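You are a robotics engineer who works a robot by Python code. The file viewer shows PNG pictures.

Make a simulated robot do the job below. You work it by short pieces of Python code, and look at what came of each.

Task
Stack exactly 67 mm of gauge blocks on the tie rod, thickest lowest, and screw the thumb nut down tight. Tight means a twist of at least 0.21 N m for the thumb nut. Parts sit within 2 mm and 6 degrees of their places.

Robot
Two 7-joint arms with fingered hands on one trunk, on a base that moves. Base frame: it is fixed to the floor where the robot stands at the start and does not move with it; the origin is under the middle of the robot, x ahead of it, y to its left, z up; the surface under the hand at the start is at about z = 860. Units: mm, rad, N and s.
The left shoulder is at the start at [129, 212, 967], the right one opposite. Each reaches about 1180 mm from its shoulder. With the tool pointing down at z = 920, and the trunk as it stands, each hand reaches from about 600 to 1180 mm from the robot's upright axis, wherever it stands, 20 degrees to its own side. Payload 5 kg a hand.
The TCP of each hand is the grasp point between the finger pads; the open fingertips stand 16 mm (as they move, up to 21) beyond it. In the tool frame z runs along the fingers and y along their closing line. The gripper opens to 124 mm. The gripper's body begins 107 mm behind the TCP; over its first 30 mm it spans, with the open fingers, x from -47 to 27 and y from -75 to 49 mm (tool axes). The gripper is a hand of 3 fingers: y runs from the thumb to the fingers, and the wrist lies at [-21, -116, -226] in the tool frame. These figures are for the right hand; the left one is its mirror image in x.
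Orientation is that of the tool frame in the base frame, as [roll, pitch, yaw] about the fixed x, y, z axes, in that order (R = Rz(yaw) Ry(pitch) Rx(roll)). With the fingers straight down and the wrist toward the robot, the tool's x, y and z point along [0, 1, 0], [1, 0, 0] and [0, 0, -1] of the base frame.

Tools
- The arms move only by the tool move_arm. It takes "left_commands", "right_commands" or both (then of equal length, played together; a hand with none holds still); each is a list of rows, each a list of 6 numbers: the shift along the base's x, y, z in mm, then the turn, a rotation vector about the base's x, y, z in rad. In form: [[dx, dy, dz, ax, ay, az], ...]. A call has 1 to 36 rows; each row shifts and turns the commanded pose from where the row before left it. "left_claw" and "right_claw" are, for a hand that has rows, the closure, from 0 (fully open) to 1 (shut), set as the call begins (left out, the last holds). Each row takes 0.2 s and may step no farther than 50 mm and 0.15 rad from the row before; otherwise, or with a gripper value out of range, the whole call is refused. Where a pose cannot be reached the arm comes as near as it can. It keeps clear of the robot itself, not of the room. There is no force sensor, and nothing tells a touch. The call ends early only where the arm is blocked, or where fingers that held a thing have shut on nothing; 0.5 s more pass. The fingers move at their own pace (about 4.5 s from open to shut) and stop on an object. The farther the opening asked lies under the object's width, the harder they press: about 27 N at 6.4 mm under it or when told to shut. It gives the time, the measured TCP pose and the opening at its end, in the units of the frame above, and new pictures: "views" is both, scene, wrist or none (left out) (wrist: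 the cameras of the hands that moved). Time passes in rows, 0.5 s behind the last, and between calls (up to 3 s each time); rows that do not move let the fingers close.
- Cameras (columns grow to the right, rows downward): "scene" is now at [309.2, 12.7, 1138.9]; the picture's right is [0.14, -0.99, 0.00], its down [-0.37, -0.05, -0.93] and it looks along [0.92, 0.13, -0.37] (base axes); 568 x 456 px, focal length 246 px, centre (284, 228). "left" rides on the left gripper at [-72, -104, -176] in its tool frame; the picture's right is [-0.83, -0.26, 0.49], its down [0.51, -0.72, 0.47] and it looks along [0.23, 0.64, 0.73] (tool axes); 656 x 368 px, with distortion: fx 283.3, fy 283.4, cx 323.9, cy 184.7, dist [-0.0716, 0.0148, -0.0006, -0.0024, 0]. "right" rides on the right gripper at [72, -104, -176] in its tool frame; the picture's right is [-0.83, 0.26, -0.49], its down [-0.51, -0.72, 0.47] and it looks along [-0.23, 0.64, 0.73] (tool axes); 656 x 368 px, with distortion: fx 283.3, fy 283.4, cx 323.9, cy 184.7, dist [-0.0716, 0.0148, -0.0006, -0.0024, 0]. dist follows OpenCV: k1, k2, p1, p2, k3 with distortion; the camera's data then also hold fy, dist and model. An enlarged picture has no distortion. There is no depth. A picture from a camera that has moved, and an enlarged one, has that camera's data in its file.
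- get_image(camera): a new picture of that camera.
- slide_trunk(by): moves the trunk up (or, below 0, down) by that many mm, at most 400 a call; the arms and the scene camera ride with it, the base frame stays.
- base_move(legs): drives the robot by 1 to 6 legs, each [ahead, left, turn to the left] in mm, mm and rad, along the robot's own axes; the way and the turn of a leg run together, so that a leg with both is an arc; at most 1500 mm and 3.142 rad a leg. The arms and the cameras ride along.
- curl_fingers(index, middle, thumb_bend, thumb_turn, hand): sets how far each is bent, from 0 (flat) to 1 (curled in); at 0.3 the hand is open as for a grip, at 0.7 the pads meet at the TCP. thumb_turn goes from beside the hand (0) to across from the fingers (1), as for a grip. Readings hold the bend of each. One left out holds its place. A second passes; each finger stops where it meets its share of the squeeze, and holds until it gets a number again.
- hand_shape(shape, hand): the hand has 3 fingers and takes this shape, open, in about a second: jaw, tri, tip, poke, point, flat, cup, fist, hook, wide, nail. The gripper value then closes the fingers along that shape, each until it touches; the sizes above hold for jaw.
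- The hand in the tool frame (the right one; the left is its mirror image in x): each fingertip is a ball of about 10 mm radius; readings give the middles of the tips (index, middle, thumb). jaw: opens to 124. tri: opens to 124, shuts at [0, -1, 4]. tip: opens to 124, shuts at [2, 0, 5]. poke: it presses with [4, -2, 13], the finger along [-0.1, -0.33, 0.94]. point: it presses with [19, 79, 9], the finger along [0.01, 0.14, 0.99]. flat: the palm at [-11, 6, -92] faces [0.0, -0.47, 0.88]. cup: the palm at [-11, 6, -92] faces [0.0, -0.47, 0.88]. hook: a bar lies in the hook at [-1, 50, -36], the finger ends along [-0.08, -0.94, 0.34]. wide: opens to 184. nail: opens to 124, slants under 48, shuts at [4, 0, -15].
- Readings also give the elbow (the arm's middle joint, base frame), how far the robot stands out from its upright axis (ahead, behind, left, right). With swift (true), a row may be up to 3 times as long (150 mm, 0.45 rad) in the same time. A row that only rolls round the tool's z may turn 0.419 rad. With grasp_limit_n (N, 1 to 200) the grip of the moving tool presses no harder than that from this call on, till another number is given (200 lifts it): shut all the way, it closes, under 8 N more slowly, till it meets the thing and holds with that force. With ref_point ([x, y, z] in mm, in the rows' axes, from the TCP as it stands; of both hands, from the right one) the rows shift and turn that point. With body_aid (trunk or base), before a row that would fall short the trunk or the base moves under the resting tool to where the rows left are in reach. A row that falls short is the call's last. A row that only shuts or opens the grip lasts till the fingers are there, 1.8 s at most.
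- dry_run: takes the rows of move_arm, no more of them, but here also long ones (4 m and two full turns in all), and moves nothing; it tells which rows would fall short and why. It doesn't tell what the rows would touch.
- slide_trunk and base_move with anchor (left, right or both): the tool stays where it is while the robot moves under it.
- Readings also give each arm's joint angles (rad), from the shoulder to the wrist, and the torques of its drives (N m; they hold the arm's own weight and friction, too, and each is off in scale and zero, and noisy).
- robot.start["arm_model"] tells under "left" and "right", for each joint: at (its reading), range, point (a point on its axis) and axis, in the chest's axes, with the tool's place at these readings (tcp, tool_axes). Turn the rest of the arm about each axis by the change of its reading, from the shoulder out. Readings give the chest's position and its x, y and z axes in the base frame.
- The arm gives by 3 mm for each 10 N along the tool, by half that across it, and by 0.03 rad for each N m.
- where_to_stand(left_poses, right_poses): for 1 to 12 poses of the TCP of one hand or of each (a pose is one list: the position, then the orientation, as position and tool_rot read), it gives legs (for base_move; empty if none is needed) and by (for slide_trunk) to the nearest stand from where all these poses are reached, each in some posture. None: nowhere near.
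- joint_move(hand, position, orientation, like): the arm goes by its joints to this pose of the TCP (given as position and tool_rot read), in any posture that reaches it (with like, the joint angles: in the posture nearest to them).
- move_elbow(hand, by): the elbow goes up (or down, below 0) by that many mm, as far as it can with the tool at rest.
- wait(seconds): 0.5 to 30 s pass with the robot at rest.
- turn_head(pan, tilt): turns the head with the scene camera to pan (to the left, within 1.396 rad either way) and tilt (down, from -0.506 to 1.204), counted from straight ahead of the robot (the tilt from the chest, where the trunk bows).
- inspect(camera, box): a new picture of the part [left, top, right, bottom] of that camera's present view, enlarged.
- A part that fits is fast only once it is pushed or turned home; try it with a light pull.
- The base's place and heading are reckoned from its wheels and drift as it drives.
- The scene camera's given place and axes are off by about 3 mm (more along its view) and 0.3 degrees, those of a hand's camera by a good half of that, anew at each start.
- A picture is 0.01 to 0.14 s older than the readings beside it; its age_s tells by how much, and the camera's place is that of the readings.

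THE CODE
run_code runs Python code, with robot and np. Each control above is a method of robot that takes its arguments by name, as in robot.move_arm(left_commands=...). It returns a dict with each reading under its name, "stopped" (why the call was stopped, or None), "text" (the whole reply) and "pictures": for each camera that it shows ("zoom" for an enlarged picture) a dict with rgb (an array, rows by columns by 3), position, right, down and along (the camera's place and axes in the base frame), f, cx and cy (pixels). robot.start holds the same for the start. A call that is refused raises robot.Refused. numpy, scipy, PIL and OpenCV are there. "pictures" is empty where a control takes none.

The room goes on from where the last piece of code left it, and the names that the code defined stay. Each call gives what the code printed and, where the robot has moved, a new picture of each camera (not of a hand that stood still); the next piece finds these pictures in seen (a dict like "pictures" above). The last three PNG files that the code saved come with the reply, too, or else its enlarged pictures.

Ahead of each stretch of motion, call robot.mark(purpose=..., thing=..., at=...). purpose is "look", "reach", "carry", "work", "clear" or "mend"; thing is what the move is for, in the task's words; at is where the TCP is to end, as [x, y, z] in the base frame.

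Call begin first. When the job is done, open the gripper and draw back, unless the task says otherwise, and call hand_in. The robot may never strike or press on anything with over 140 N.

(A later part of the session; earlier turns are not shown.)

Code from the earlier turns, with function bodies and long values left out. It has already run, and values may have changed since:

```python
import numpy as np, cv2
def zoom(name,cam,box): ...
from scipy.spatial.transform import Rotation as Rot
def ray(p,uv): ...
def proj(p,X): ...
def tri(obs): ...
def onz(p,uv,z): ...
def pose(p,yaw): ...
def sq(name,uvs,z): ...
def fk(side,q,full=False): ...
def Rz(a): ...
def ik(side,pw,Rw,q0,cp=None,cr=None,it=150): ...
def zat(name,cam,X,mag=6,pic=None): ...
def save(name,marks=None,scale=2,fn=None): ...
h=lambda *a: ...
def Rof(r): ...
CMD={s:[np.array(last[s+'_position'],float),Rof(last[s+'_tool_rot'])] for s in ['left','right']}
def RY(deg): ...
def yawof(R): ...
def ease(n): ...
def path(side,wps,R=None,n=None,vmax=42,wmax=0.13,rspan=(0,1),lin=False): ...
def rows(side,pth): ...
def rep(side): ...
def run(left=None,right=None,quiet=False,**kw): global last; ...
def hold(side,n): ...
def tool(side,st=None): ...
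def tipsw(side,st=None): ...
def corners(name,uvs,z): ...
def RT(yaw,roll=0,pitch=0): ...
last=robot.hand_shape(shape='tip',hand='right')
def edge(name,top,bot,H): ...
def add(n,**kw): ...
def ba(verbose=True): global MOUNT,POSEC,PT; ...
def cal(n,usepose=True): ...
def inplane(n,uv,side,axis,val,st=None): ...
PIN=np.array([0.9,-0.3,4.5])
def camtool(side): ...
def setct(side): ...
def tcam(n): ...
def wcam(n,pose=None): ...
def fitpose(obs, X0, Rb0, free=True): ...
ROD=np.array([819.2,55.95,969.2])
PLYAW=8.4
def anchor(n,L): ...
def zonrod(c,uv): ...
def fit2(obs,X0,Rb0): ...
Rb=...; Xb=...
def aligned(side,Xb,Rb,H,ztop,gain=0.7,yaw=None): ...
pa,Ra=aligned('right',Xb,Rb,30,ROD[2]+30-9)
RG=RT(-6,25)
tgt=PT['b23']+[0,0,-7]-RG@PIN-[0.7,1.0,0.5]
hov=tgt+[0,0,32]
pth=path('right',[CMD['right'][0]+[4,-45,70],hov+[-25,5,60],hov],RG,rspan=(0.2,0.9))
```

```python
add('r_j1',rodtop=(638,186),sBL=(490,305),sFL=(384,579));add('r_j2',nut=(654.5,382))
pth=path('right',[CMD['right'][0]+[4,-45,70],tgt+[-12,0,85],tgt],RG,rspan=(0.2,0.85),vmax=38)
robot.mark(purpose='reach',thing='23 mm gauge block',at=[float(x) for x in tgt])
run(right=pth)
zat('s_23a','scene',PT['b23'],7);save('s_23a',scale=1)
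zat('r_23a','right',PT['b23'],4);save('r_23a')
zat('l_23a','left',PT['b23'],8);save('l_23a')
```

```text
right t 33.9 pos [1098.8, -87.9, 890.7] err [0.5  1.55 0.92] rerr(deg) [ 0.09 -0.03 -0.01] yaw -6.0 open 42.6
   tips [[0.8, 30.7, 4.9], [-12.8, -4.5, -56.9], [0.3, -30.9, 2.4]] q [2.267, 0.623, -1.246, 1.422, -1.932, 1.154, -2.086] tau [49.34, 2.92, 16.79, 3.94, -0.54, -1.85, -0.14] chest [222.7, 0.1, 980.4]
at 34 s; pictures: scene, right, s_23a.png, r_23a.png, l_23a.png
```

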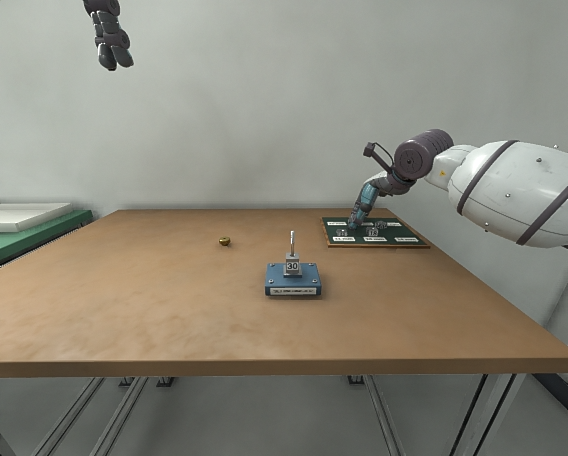

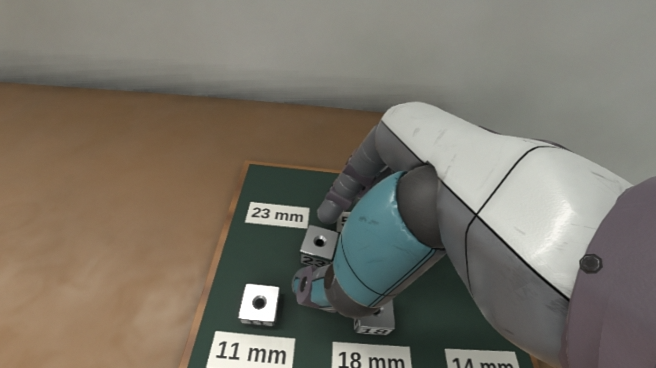

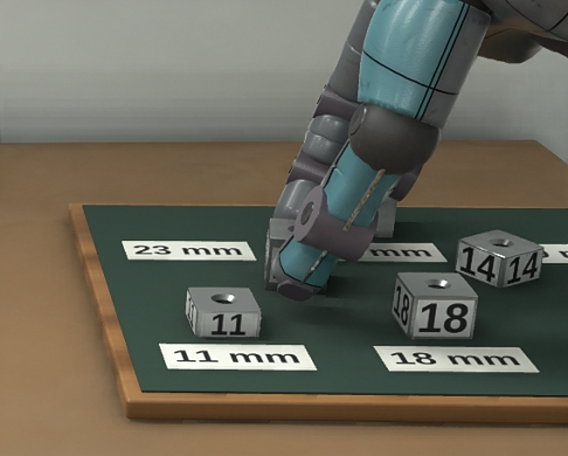

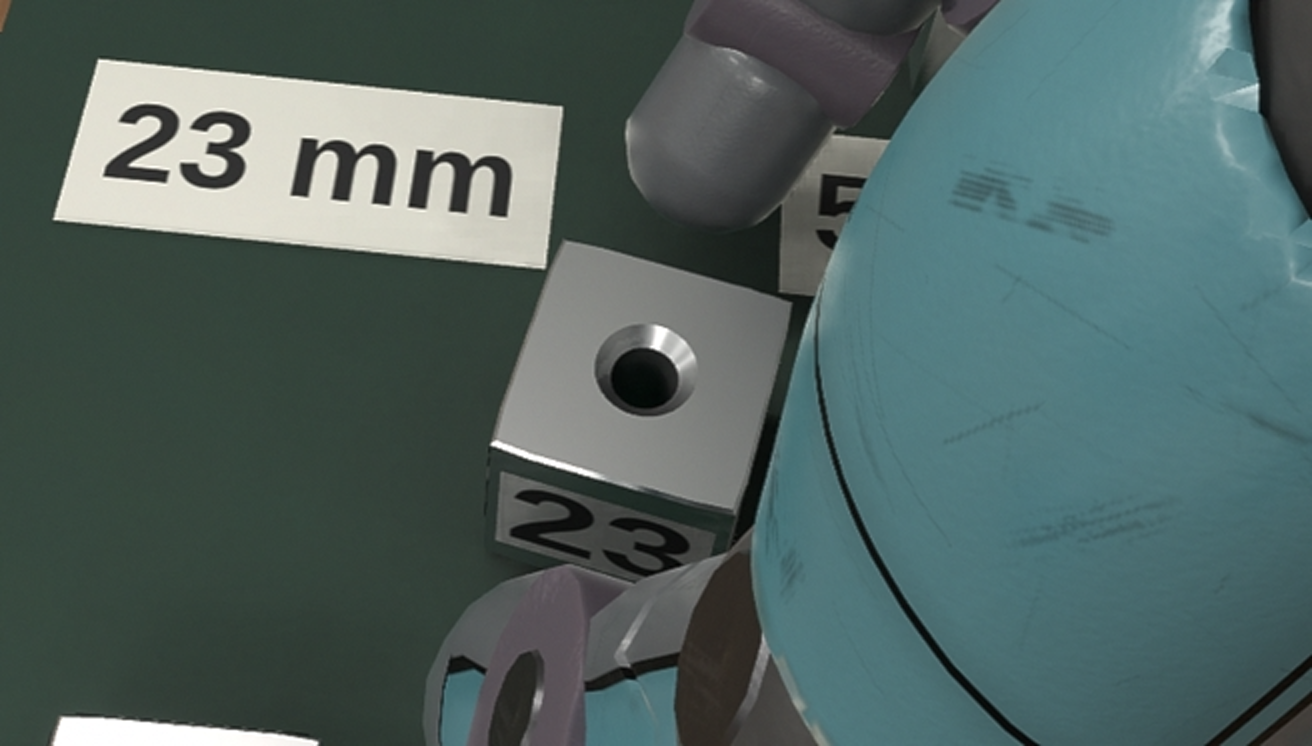

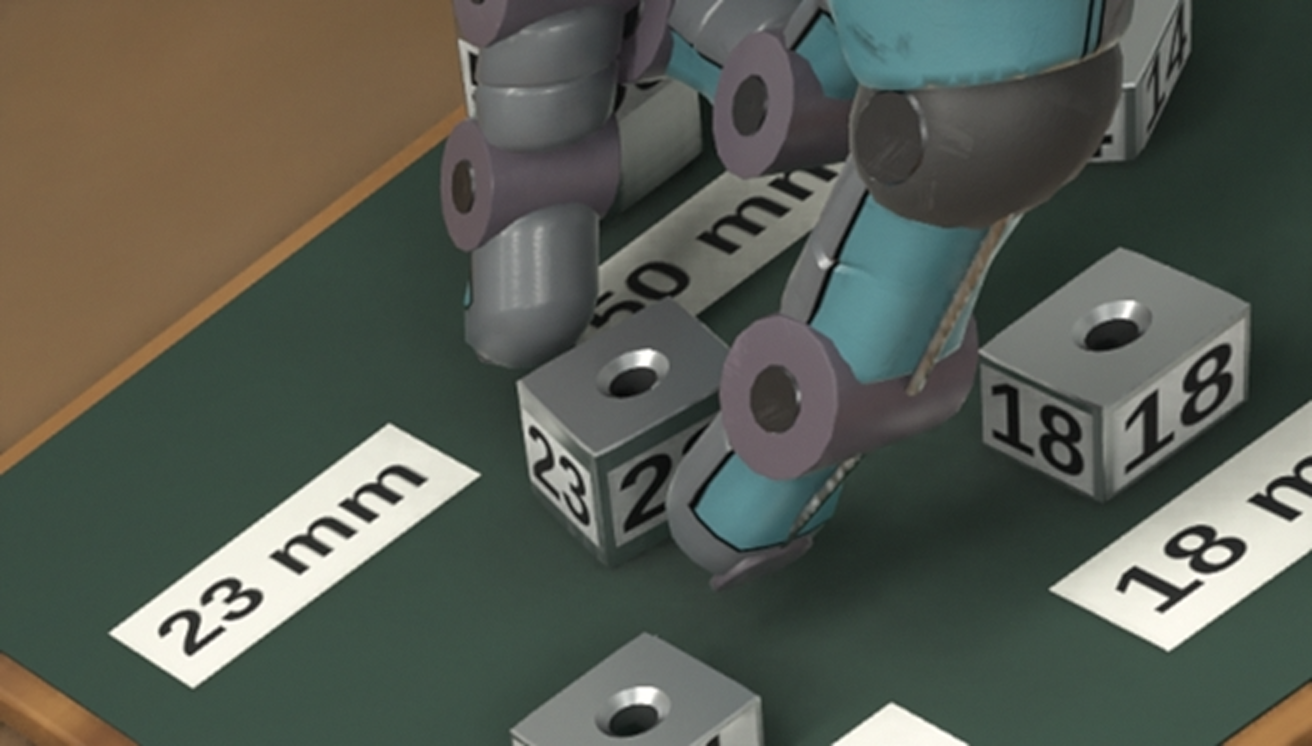

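```python
add('r_23a',b23=(646,369.5));add('l_23a',b23=(633,373),b18=(1112,325),b11=(633,711))
ba(False);setct('right');print(PT['rodtop'],PT['nut'],PT['b14'],PT['b23'],PT['plFL'])
X=onz(wcam('r_23a'),h(646,369.5),PT['b23'][2]);print(X)
corners(wcam('r_23a'),[(490,443),(563,239),(793,302),(734,513),(490,443)],PT['b23'][2])
d=(tipsw('right')-X)@RY(-6);print(d)
m=(d[0]+d[2])/2
if np.abs(m[:2]).max()<1.3:
    run(right=hold('right',2),right_claw=1.0,grasp_limit_n=7)
    if 19<last['right_opening']<26:
        robot.mark(purpose='carry',thing='23 mm gauge block',at=[819,53,940])
        run(right=path('right',[CMD['right'][0]+[-3,1,30]],n=4))
        zat('r_23b','right',X+[-3,1,30],4);save('r_23b')
        zat('l_23b','left',X+[-3,1,25],9);save('l_23b')
```

```text
[818.9   55.97 968.82] [963.93 245.39 878.35] [1118.6  -169.57  883.99] [1098.92  -85.89  892.97] [799.97  70.26 890.07]
[1098.74  -85.04  892.97]
[[1088.1, -72.2], [1111.3, -74.5], [1109.2, -98.0], [1086.0, -95.4], [1088.1, -72.2]] [23.24 23.56 23.33 23.39] [-5.76 -5.13 -6.19 -5.34]
[[ -0.04  31.07   6.35]
 [-38.56  -4.16 -43.83]
 [ -1.54 -30.54   4.32]]
right t 36.0 pos [1098.8, -87.7, 890.6] err [0.5  1.75 0.82] rerr(deg) [ 0.04  0.03 -0.05] yaw -6.0 open 21.2
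   tips [[2.3, 17.9, 5.0], [-13.5, -4.5, -65.7], [0.2, -21.1, 2.8]] q [2.267, 0.623, -1.246, 1.424, -1.932, 1.154, -2.084] tau [49.75, 3.4, 16.42, 3.64, -0.43, -2.02, -0.22] chest [222.8, 0.1, 980.4]
right t 37.2 pos [1096.2, -86.4, 920.9] err [0.9  2.05 1.12] rerr(deg) [ 0.05  0.08 -0.02] yaw -6.0 open 21.1
   tips [[2.3, 17.9, 5.0], [-13.2, -3.2, -71.9], [0.2, -21.1, 2.8]] q [2.3, 0.616, -1.232, 1.415, -1.913, 1.19, -2.089] tau [50.12, 3.06, 16.75, 2.08, -0.31, -1.91, -0.28] chest [222.8, 0.1, 980.4]
at 37 s; pictures: scene, right, r_23b.png, l_23b.png
```

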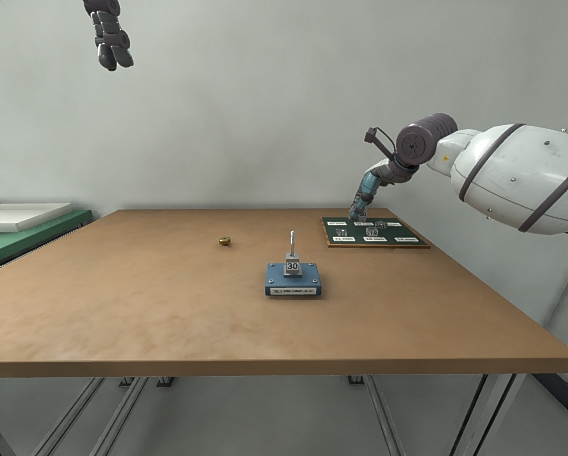

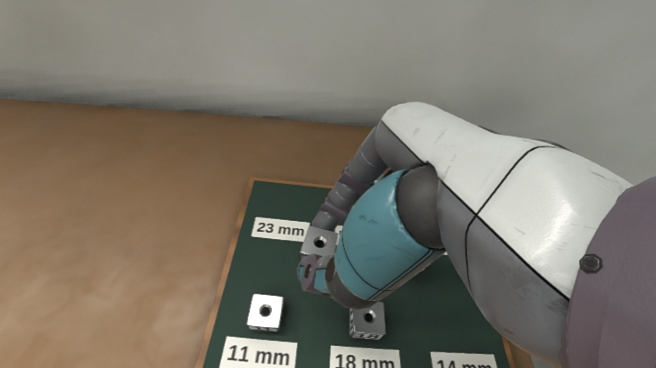

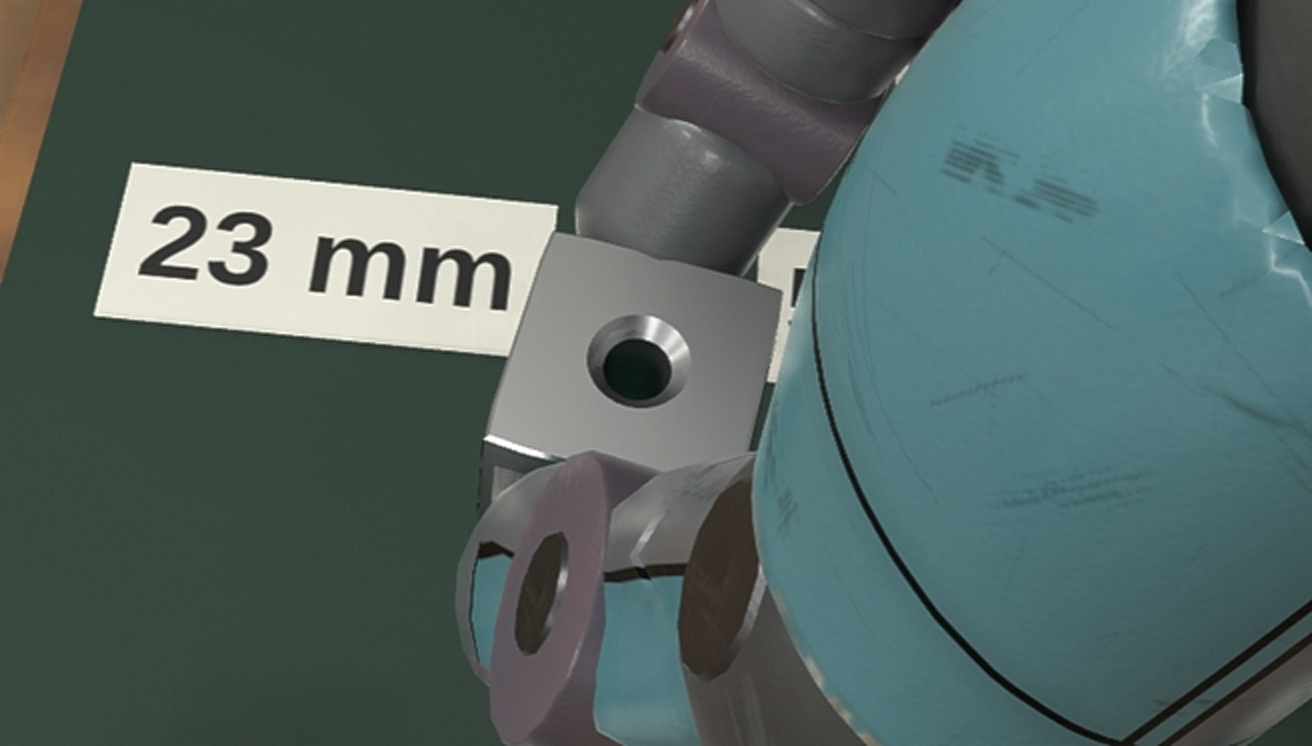

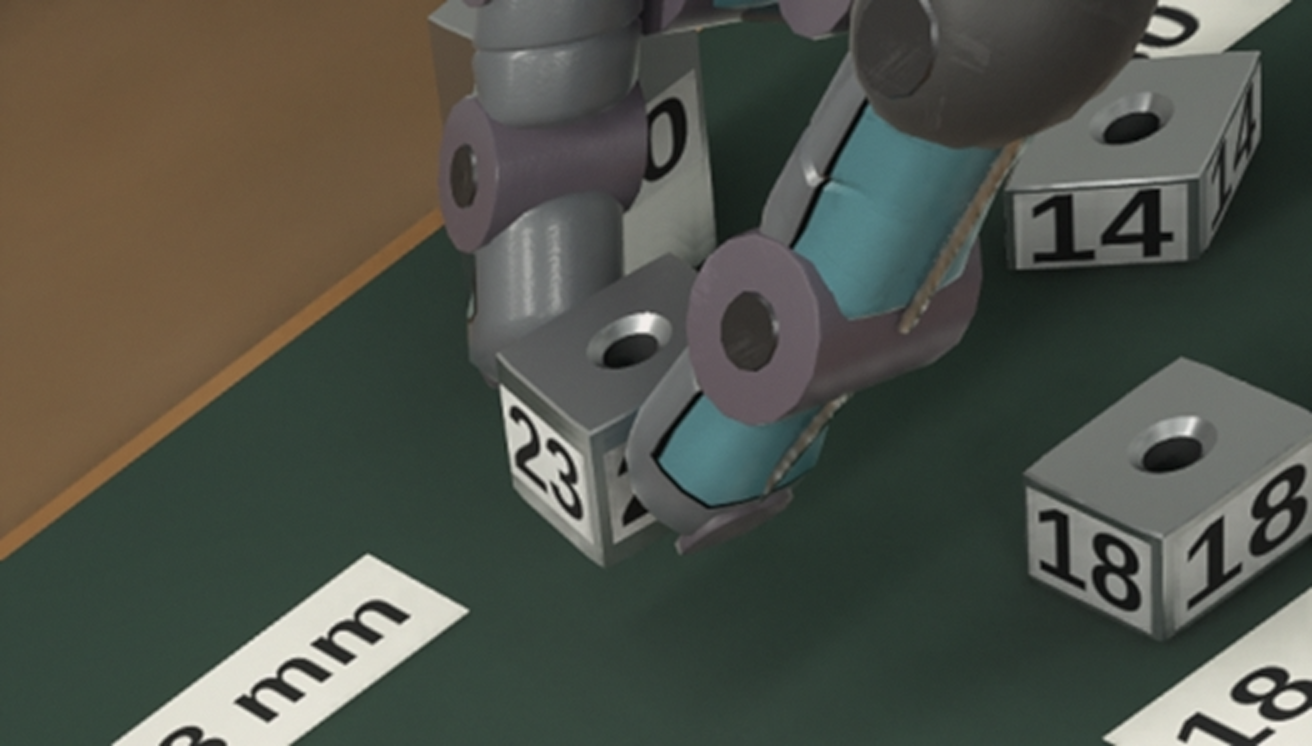

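```python
ROD=PT['rodtop'].copy();PLZ=PT['plFL'][2];THR=ROD+[0,0,-22.4]
w=11.7
Xb,Rb=fitpose([(wcam('r_23b'),[((w,-w,0),(483,437)),((w,w,0),(554,231)),((-w,w,0),(784,291)),((0,0,0),(639,361))]),
 (cal('l_23b'),[((0,0,0),(630,340)),((w,w,0),(495,353)),((w,-w,0),(589,435)),((-w,w,0),(673,253)),((w,w,23),(513,485)),((w,-w,23),(605,568))])],X+[-3,1,30],RY(-6))
p,R=tool('right');INH=(R.T@(Xb-p),R.T@Rb);print(INH[0])
Rt=RY(PLYAW)@INH[1].T;tgt=ROD+[0,0,23+9]-Rt@INH[0]-[0.6,1.0,0.9]
pth=path('right',[CMD['right'][0]+[-25,10,70],tgt+[55,-20,30],tgt],Rt,rspan=(0.1,0.92),vmax=36)
run(right=pth)
zat('s_23h','scene',ROD+[0,0,-15],6);save('s_23h')
zat('l_23h','left',ROD+[0,0,5],8);save('l_23h')
```

```text
pos [1095.34  -83.74  922.95] rot(deg) [ 0.17 -0.18  1.19] shifts [-0.48 -0.13 -0.77] rms 1.38
[ 3.18 -1.14 -0.77]
right t 40.5 pos [820.8, 53.0, 999.3] err [1.06 0.43 1.42] rerr(deg) [ 0.32 -0.13 -0.09] yaw 7.1 open 21.1
   tips [[2.3, 17.9, 5.0], [-13.2, -3.2, -71.9], [0.2, -21.1, 2.8]] q [2.412, 0.648, -1.169, 2.021, -1.808, 1.393, -1.728] tau [39.22, 2.5, 15.79, -2.63, -1.0, -1.71, -0.29] chest [222.7, 0.1, 980.7]
at 41 s; pictures: scene, right, s_23h.png, l_23h.png
```

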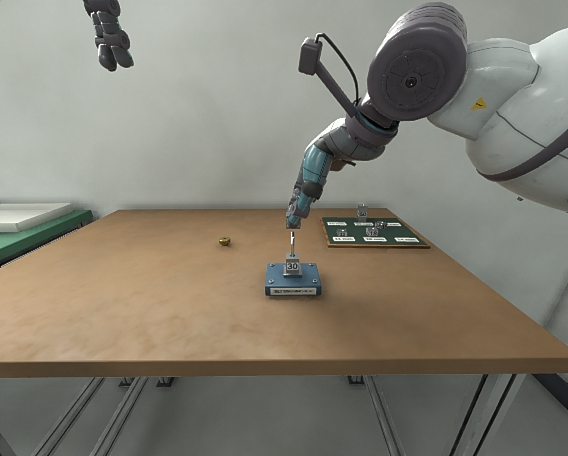

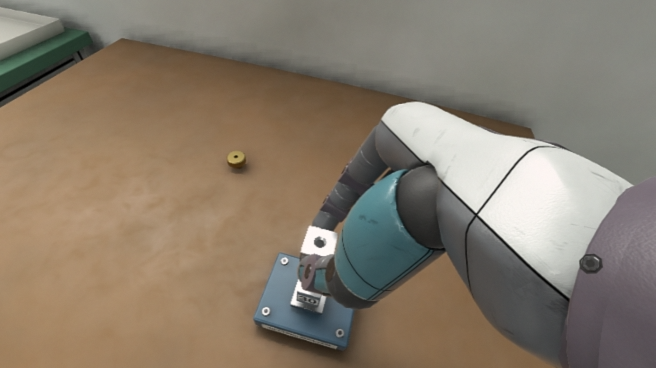

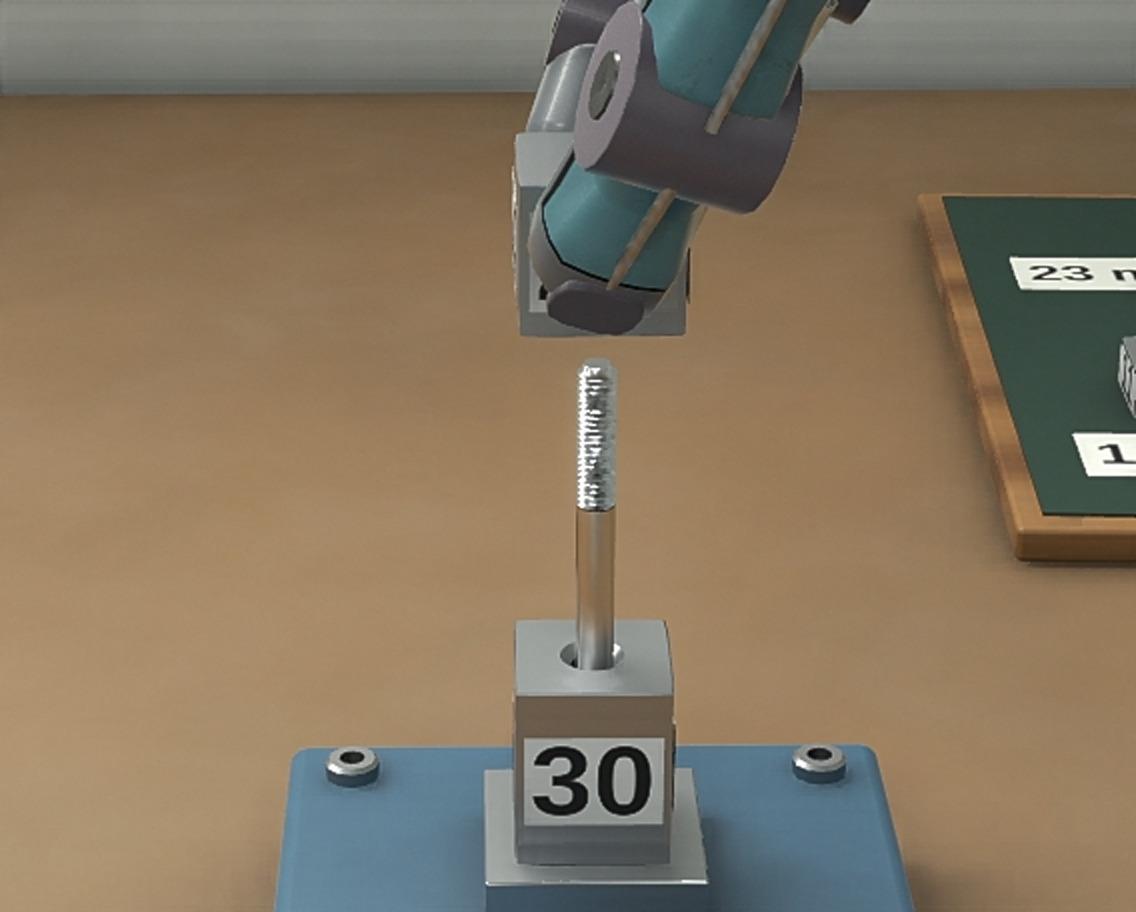

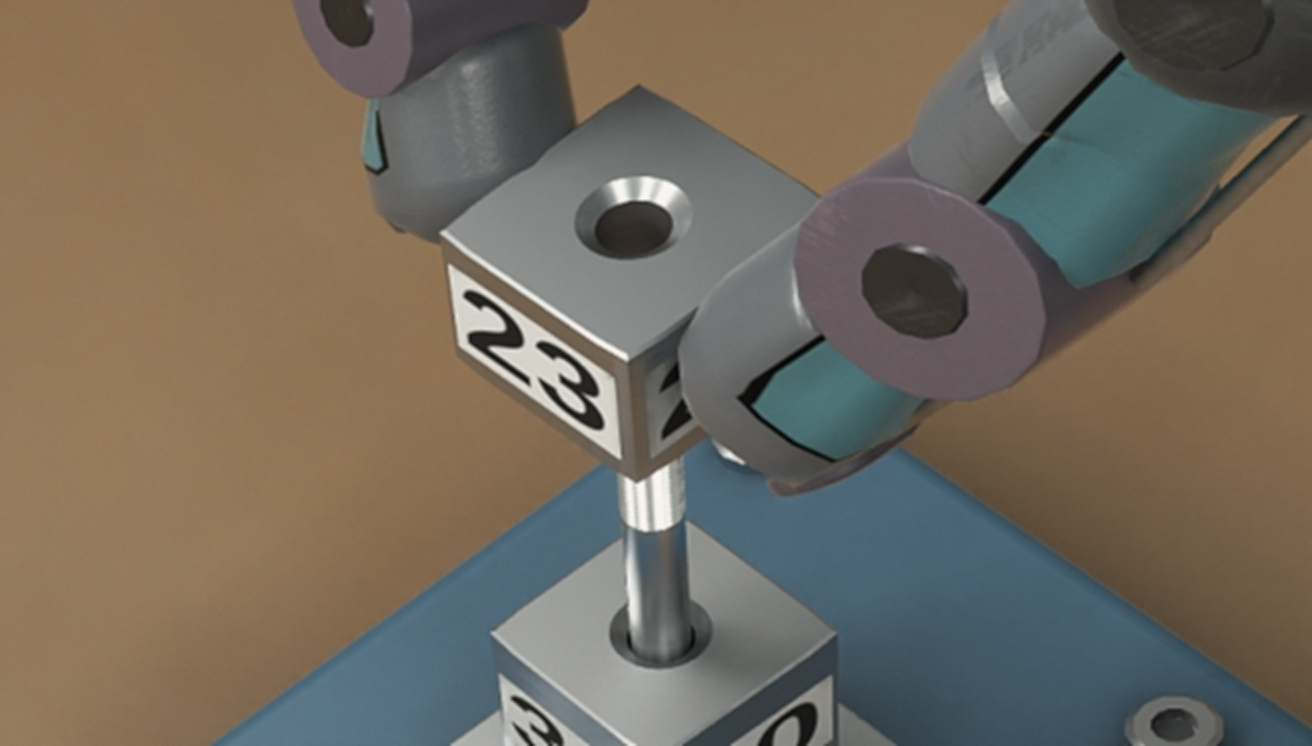

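```python
cs=anchor('s_23h',[(ROD,(597.5,364)),(THR,(596.5,504.5))]);cl=anchor('l_23h',[(THR,(654,506)),(PT['sFR'],(1173,724))])
w=11.8
print('30:');fit2([(cs,[((w,-w,0),(514,696)),((-w,-w,0),(673,695)),((w,w,0),(515,620)),((-w,w,0),(666,619)),((w,-w,30),(516,864)),((-w,-w,30),(670,863))]),(cl,[((w,w,0),(491,633)),((-w,-w,0),(838,633))])],ROD+[0,0,-48],RY(PLYAW))
Xb,Rb=fit2([(cs,[((w,-w,23),(520,336)),((-w,-w,23),(686,335)),((w,-w,0),(518,186)),((w,w,0),(516,133))]),
(cl,[((0,0,0),(633,217.5)),((w,w,0),(440,233)),((w,-w,0),(627,361)),((-w,w,0),(640,84)),((w,w,23),(458,356)),((w,-w,23),(638,485))])],ROD+[0,0,32],RY(PLYAW))
b=Xb+Rb@[0,0,23]-ROD;print('bottom',b)
if np.abs(b[:2]).max()<1.5:
    pa,Ra=aligned('right',Xb,Rb,23,ROD[2]+23-9)
    run(right=path('right',[pa+[0,0,13],pa],Ra,n=5,rspan=(0,0.4)))
    zat('s_23i','scene',ROD+[0,0,-15],6);save('s_23i',scale=1)
    zat('l_23i','left',ROD+[0,0,5],8);save('l_23i',scale=1)
```

```text
s_23h anchor shift px [1.88 1.57]
l_23h anchor shift px [ 2.31 -4.88]
30:
top-rod [ -0.77   0.49 -47.99] rot(deg) [-0.31 -1.19 -0.54] rms 1.17
top-rod [-0.2   0.16 32.37] rot(deg) [-0.46  0.49  0.4 ] rms 1.23
bottom [-0.39 -0.03  9.37]
right t 41.8 pos [820.9, 54.0, 979.1] err [ 0.9   1.52 -0.39] rerr(deg) [-0.2  -0.08 -0.05] yaw 6.9 open 21.1
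   tips [[2.3, 17.9, 5.0], [-13.2, -3.2, -71.9], [0.2, -21.1, 2.8]] q [2.388, 0.654, -1.182, 2.042, -1.841, 1.377, -1.712] tau [38.92, 1.09, 15.52, -2.11, -0.94, -1.71, -0.16] chest [222.7, 0.2, 980.7]
at 42 s; pictures: scene, right, s_23i.png, l_23i.png
```

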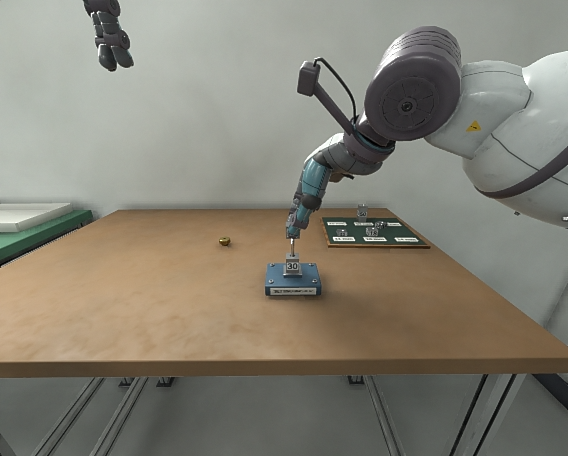

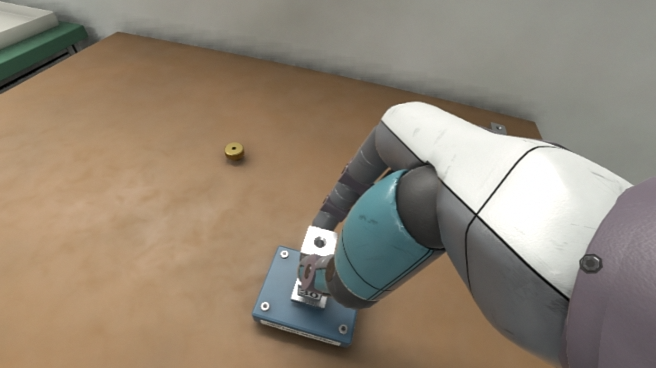

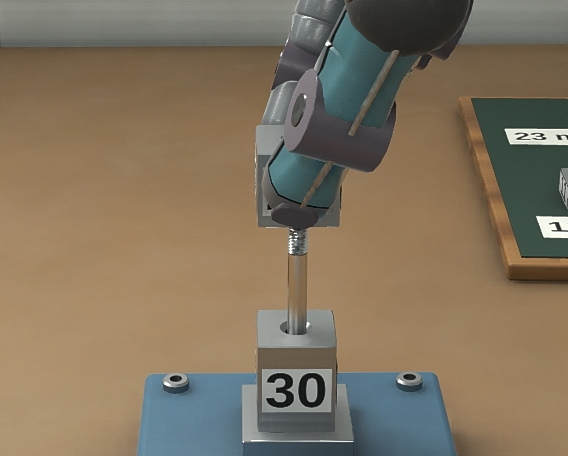

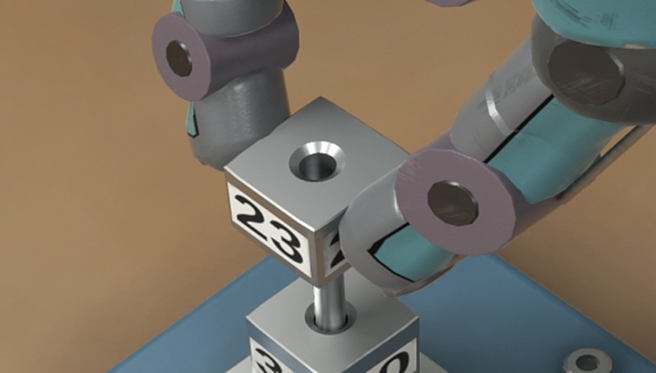

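```python
run(right=path('right',[CMD['right'][0]+[0,0,-39.8]],n=6))
zat('s_23j','scene',ROD+[0,0,-35],7);save('s_23j')
zat('l_23j','left',ROD+[0,0,-35],8);save('l_23j')
print('nail',tri([(cs,h(612,334)),(cl,h(850,474))]),Xb)
```

```text
right t 43.3 pos [821.2, 54.4, 941.4] err [1.2  1.92 1.71] rerr(deg) [ 0.03 -0.05  0.07] yaw 7.0 open 21.1
   tips [[2.3, 17.9, 5.0], [-13.2, -3.2, -71.9], [0.2, -21.1, 2.8]] q [2.34, 0.674, -1.218, 2.08, -1.901, 1.337, -1.691] tau [37.47, 2.34, 14.73, -1.12, -0.74, -1.31, -0.3] chest [222.9, -1.6, 980.2]
nail (array([792.75,  52.21, 984.1 ]), array([1., 1.])) [ 818.7    56.13 1001.2 ]
at 43 s; pictures: scene, right, s_23j.png, l_23j.png
```

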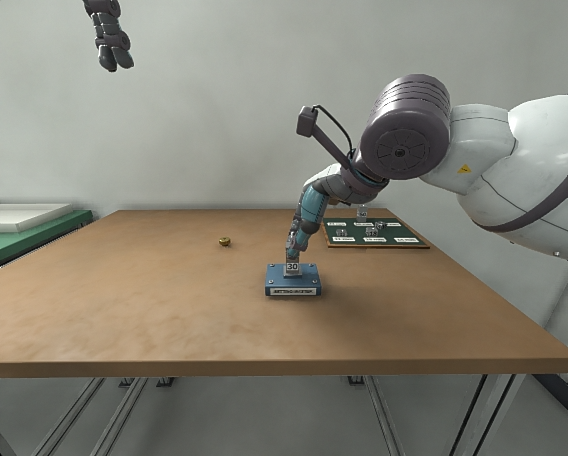

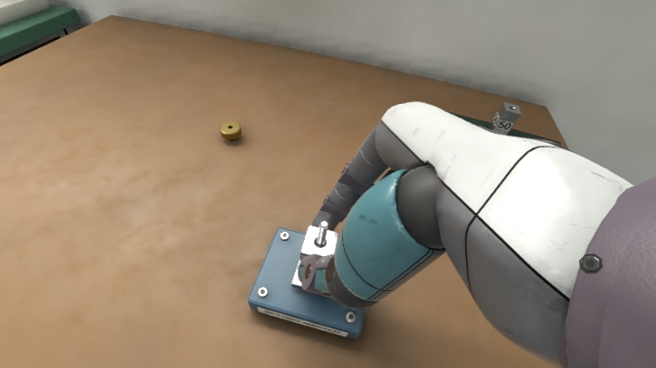

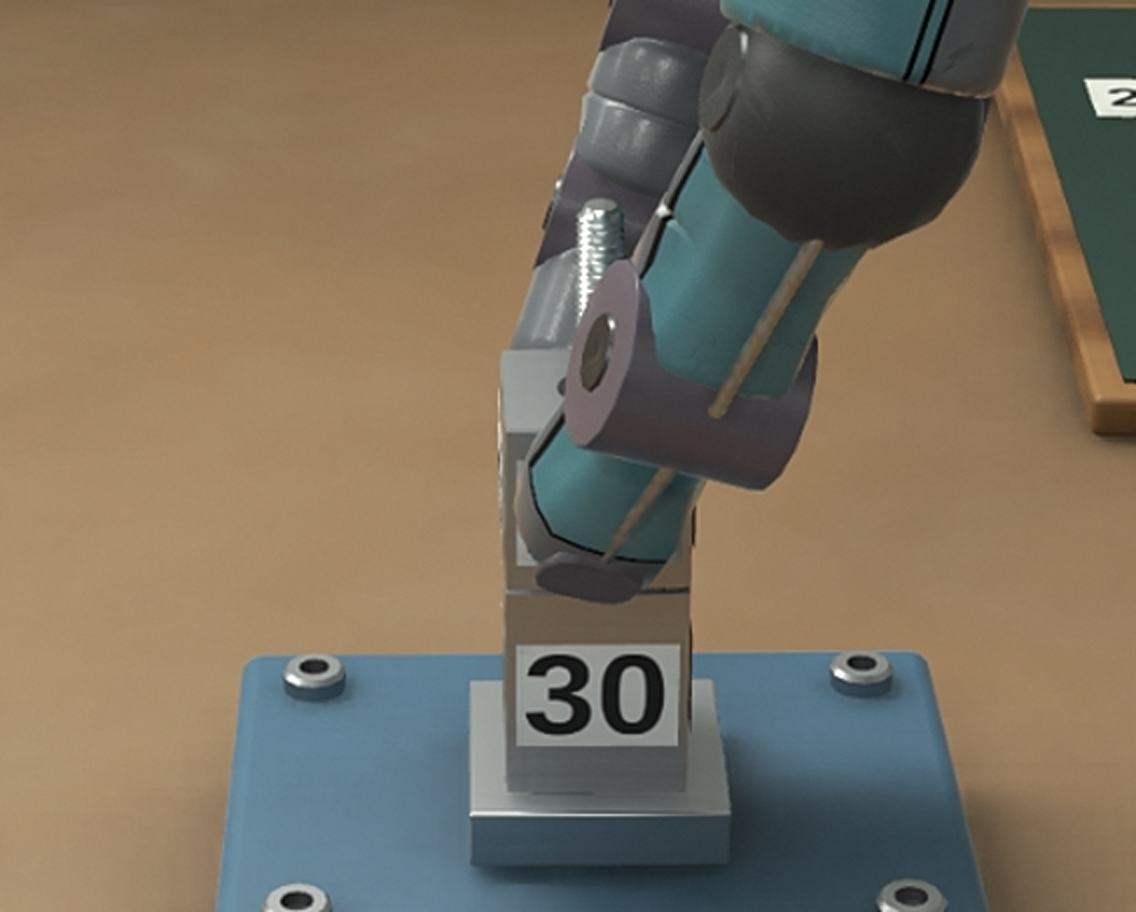

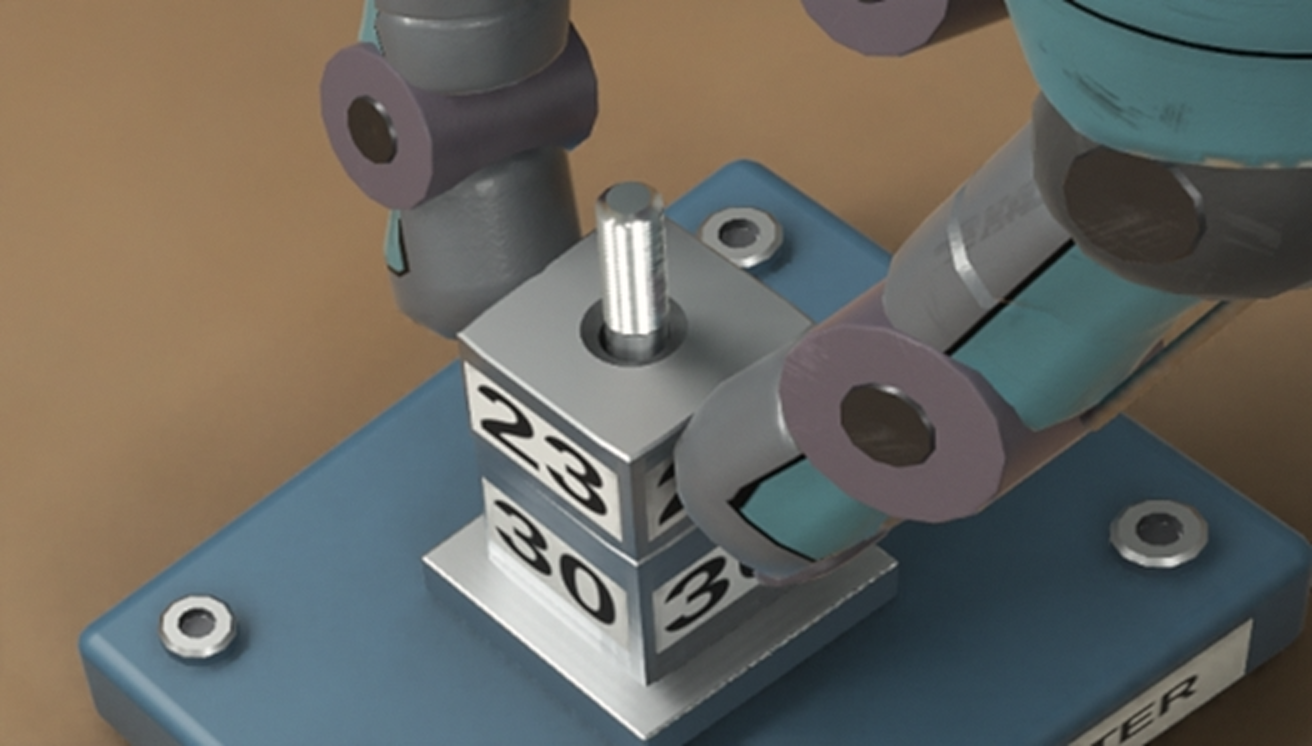

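```python
robot.mark(purpose='clear',thing='23 mm gauge block',at=[float(x) for x in CMD['right'][0]+[0,-35,45]])
run(right=hold('right',1),right_claw=0.67)
RG=RT(-53.8,12);tgt=PT['b14']-RG@PIN-[0.7,1.4,0.8];tgt[2]=PT['b14'][2]+0.3+3-0.8
pth=path('right',[CMD['right'][0]+[4,-45,62],tgt+[-12,0,90],tgt],RG,rspan=(0.2,0.85),vmax=38,wmax=0.14)
t=robot.dry_run(right_commands=rows('right',pth))['text'];print(len(pth),t)
if t.startswith('every'):
    robot.mark(purpose='reach',thing='14 mm gauge block',at=[float(x) for x in tgt])
    run(right=pth);print(last['right_elbow'])
    zat('s_14a','scene',PT['b14'],9);save('s_14a')
    zat('r_14a','right',PT['b14'],4);save('r_14a')
    zat('l_14a','left',PT['b14'],8);save('l_14a')
```

```text
right t 44.9 pos [819.7, 55.0, 940.4] err [-0.3   2.52  0.71] rerr(deg) [-0.15 -0.02  0.03] yaw 6.9 open 41.8
   tips [[1.0, 29.4, 4.1], [-12.5, -5.0, -58.2], [-0.9, -33.0, 2.6]] q [2.34, 0.674, -1.218, 2.08, -1.902, 1.337, -1.691] tau [38.39, 2.52, 14.84, -1.04, -0.88, -1.44, -0.27] chest [223.1, -1.6, 980.1]
19 every row is in reach
right fingertips at the last pose, as now bent (base frame): [[1136.0, -194.0, 882.0], [1095.0, -181.0, 941.0], [1099.0, -144.0, 884.0]]
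right t 49.1 pos [1116.3, -170.3, 887.4] err [-0.31  1.99  0.91] rerr(deg) [ 0.28 -0.05 -0.06] yaw -53.9 open 41.7
   tips [[1.0, 29.4, 4.1], [-11.8, -5.5, -56.8], [-0.9, -33.0, 2.6]] q [2.41, 0.499, -1.45, 1.307, -2.197, 1.665, -1.414] tau [50.88, 2.5, 14.95, 0.46, -1.18, -0.77, -0.09] chest [221.8, -0.0, 981.9]
[669.1, -410.8, 1021.8]
at 49 s; pictures: scene, right, s_14a.png, r_14a.png, l_14a.png
```

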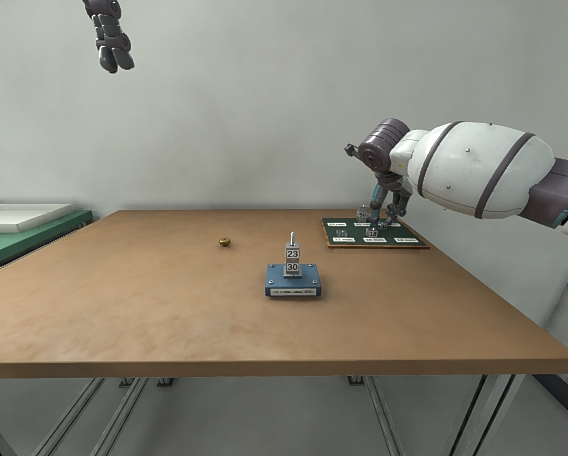

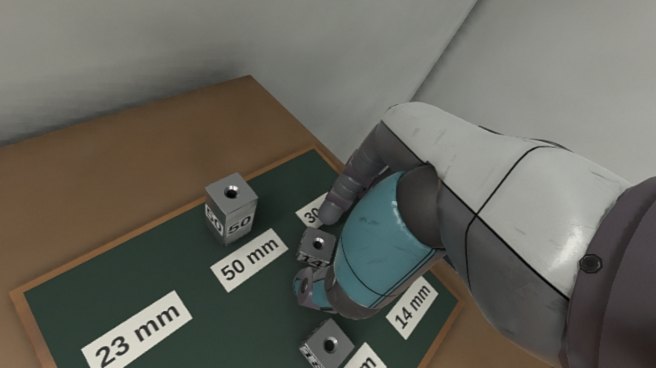

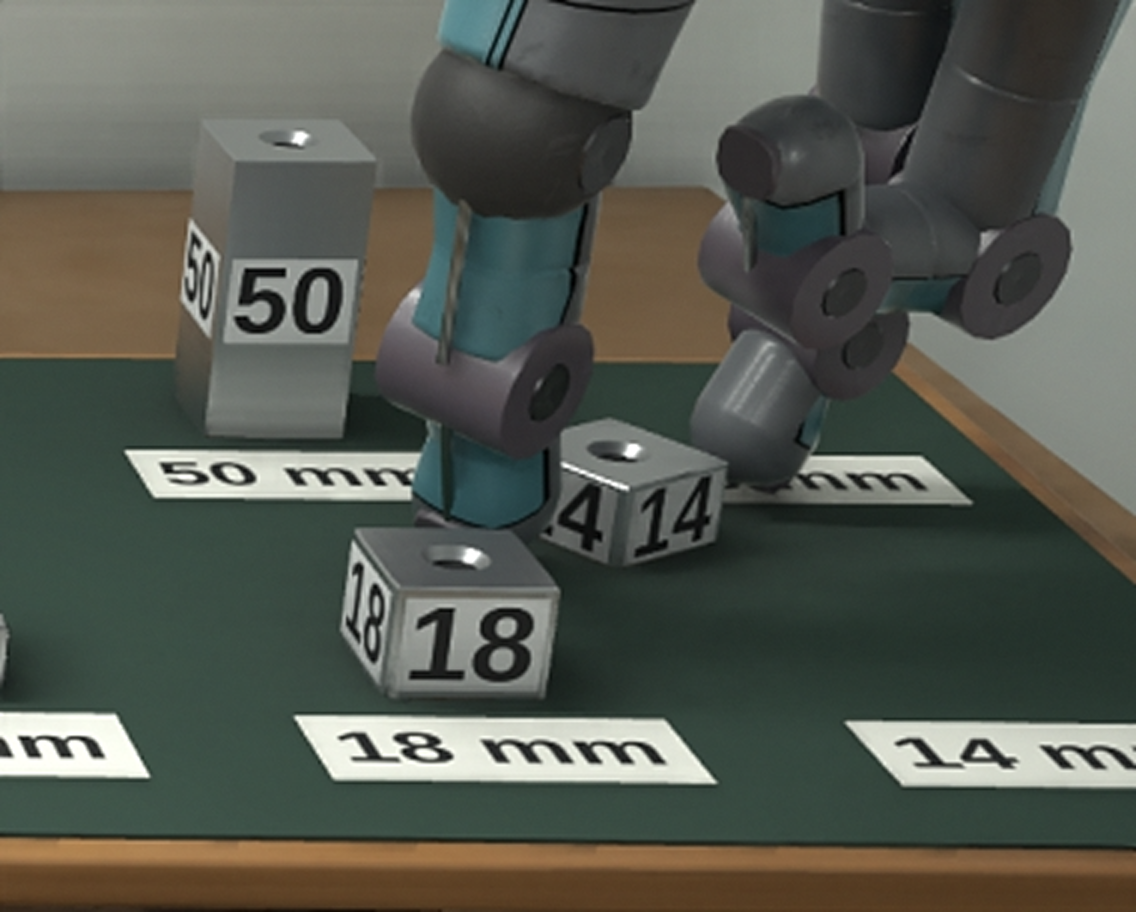

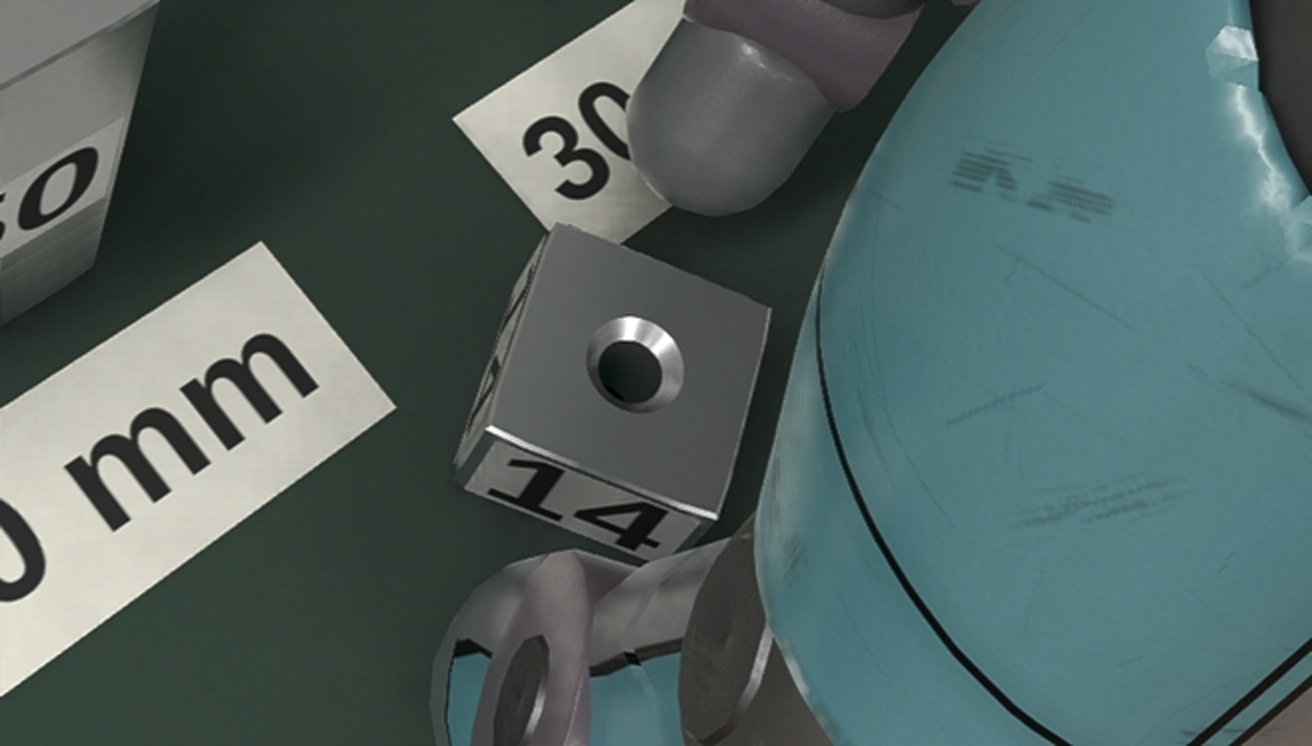

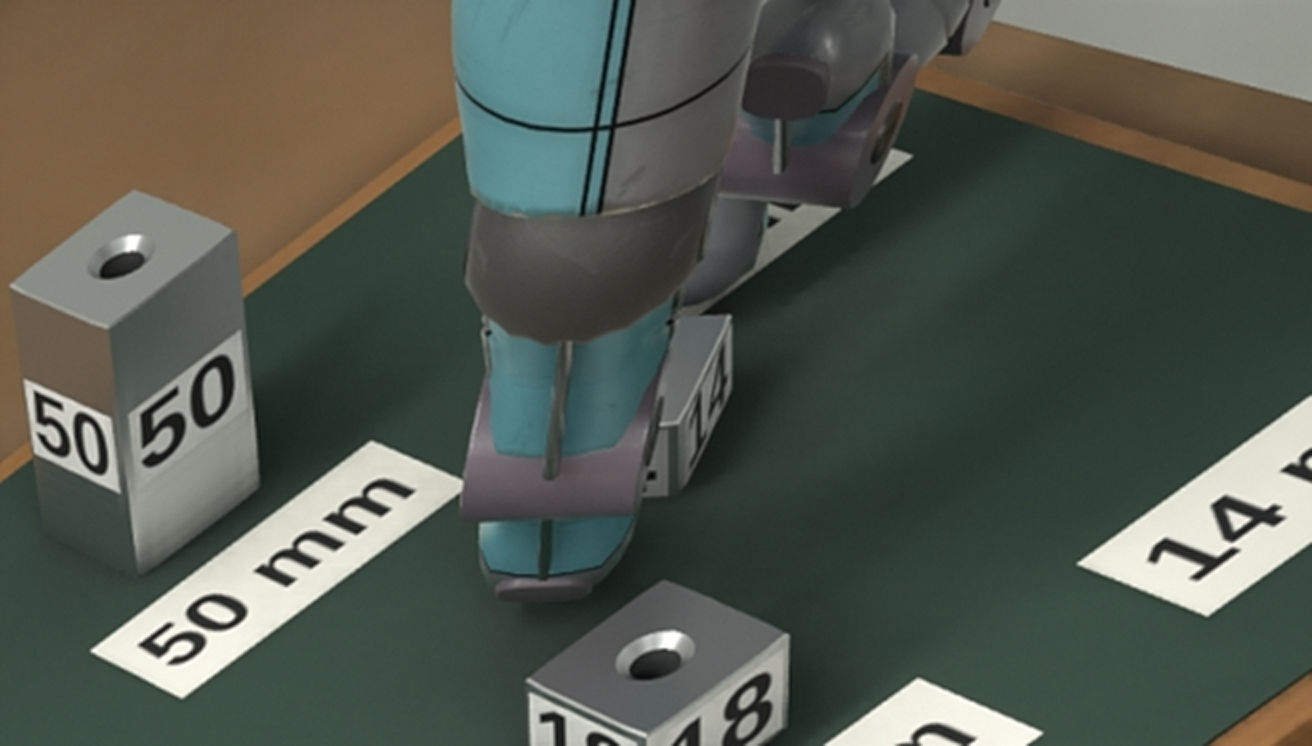

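```python
cw=wcam('r_14a');cs=cal('s_14a')
X,e=tri([(cw,h(635,364)),(cs,h(615,451))]);print(X,e)
I,e=tri([(cw,h(713,130)),(cs,h(748,429))]);print(I,e,(I-X)@RY(-53.8))
X=onz(cw,h(635,364),PT['b14'][2]);print(X)
corners(cw,[(487,429),(558,222),(771,308),(718,519),(487,429)],PT['b14'][2])
d=(tipsw('right')-X)@RY(-53.8);print(d)
```

```text
[1118.83 -169.08  883.4 ] [0.1 0.1]
[1136.24 -193.93  881.85] [0.22 0.22] [-0.63 30.33  1.55]
[1118.72 -168.66  883.99]
[[1120.7, -152.0], [1135.0, -170.8], [1116.4, -184.9], [1102.1, -166.3], [1120.7, -152.0]] [23.56 23.32 23.46 23.51] [37.1  37.17 37.57 37.4 ]
[[ -1.11  29.29   0.49]
 [-26.45  -5.44 -56.45]
 [ -3.22 -33.11  -0.8 ]]
at 49 s; pictures: none, as the robot has not moved
```

```python
RG=RT(-53.2,12,-1.5)
run(right=path('right',[CMD['right'][0]+RY(-53.2)@[0.9,0.8,2.8]],RG,n=1)*4,right_claw=1.0,grasp_limit_n=6)
zat('s_14b','scene',PT['b14'],9);save('s_14b')
zat('r_14b','right',PT['b14'],4);save('r_14b')
```

```text
right t 50.4 pos [1117.4, -170.5, 887.3] err [-0.41  1.89  3.61] rerr(deg) [-0.04 -0.07 -0.2 ] yaw -53.7 open 14.6
   tips [[1.3, 16.5, 6.1], [-11.8, -5.5, -56.8], [-0.4, -24.0, 4.3]] q [2.412, 0.497, -1.463, 1.318, -2.22, 1.665, -1.405] tau [45.88, 2.75, 13.06, 1.02, -0.98, -0.15, -0.4] chest [221.2, -1.1, 982.3]
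at 50 s; pictures: scene, right, s_14b.png, r_14b.png
```

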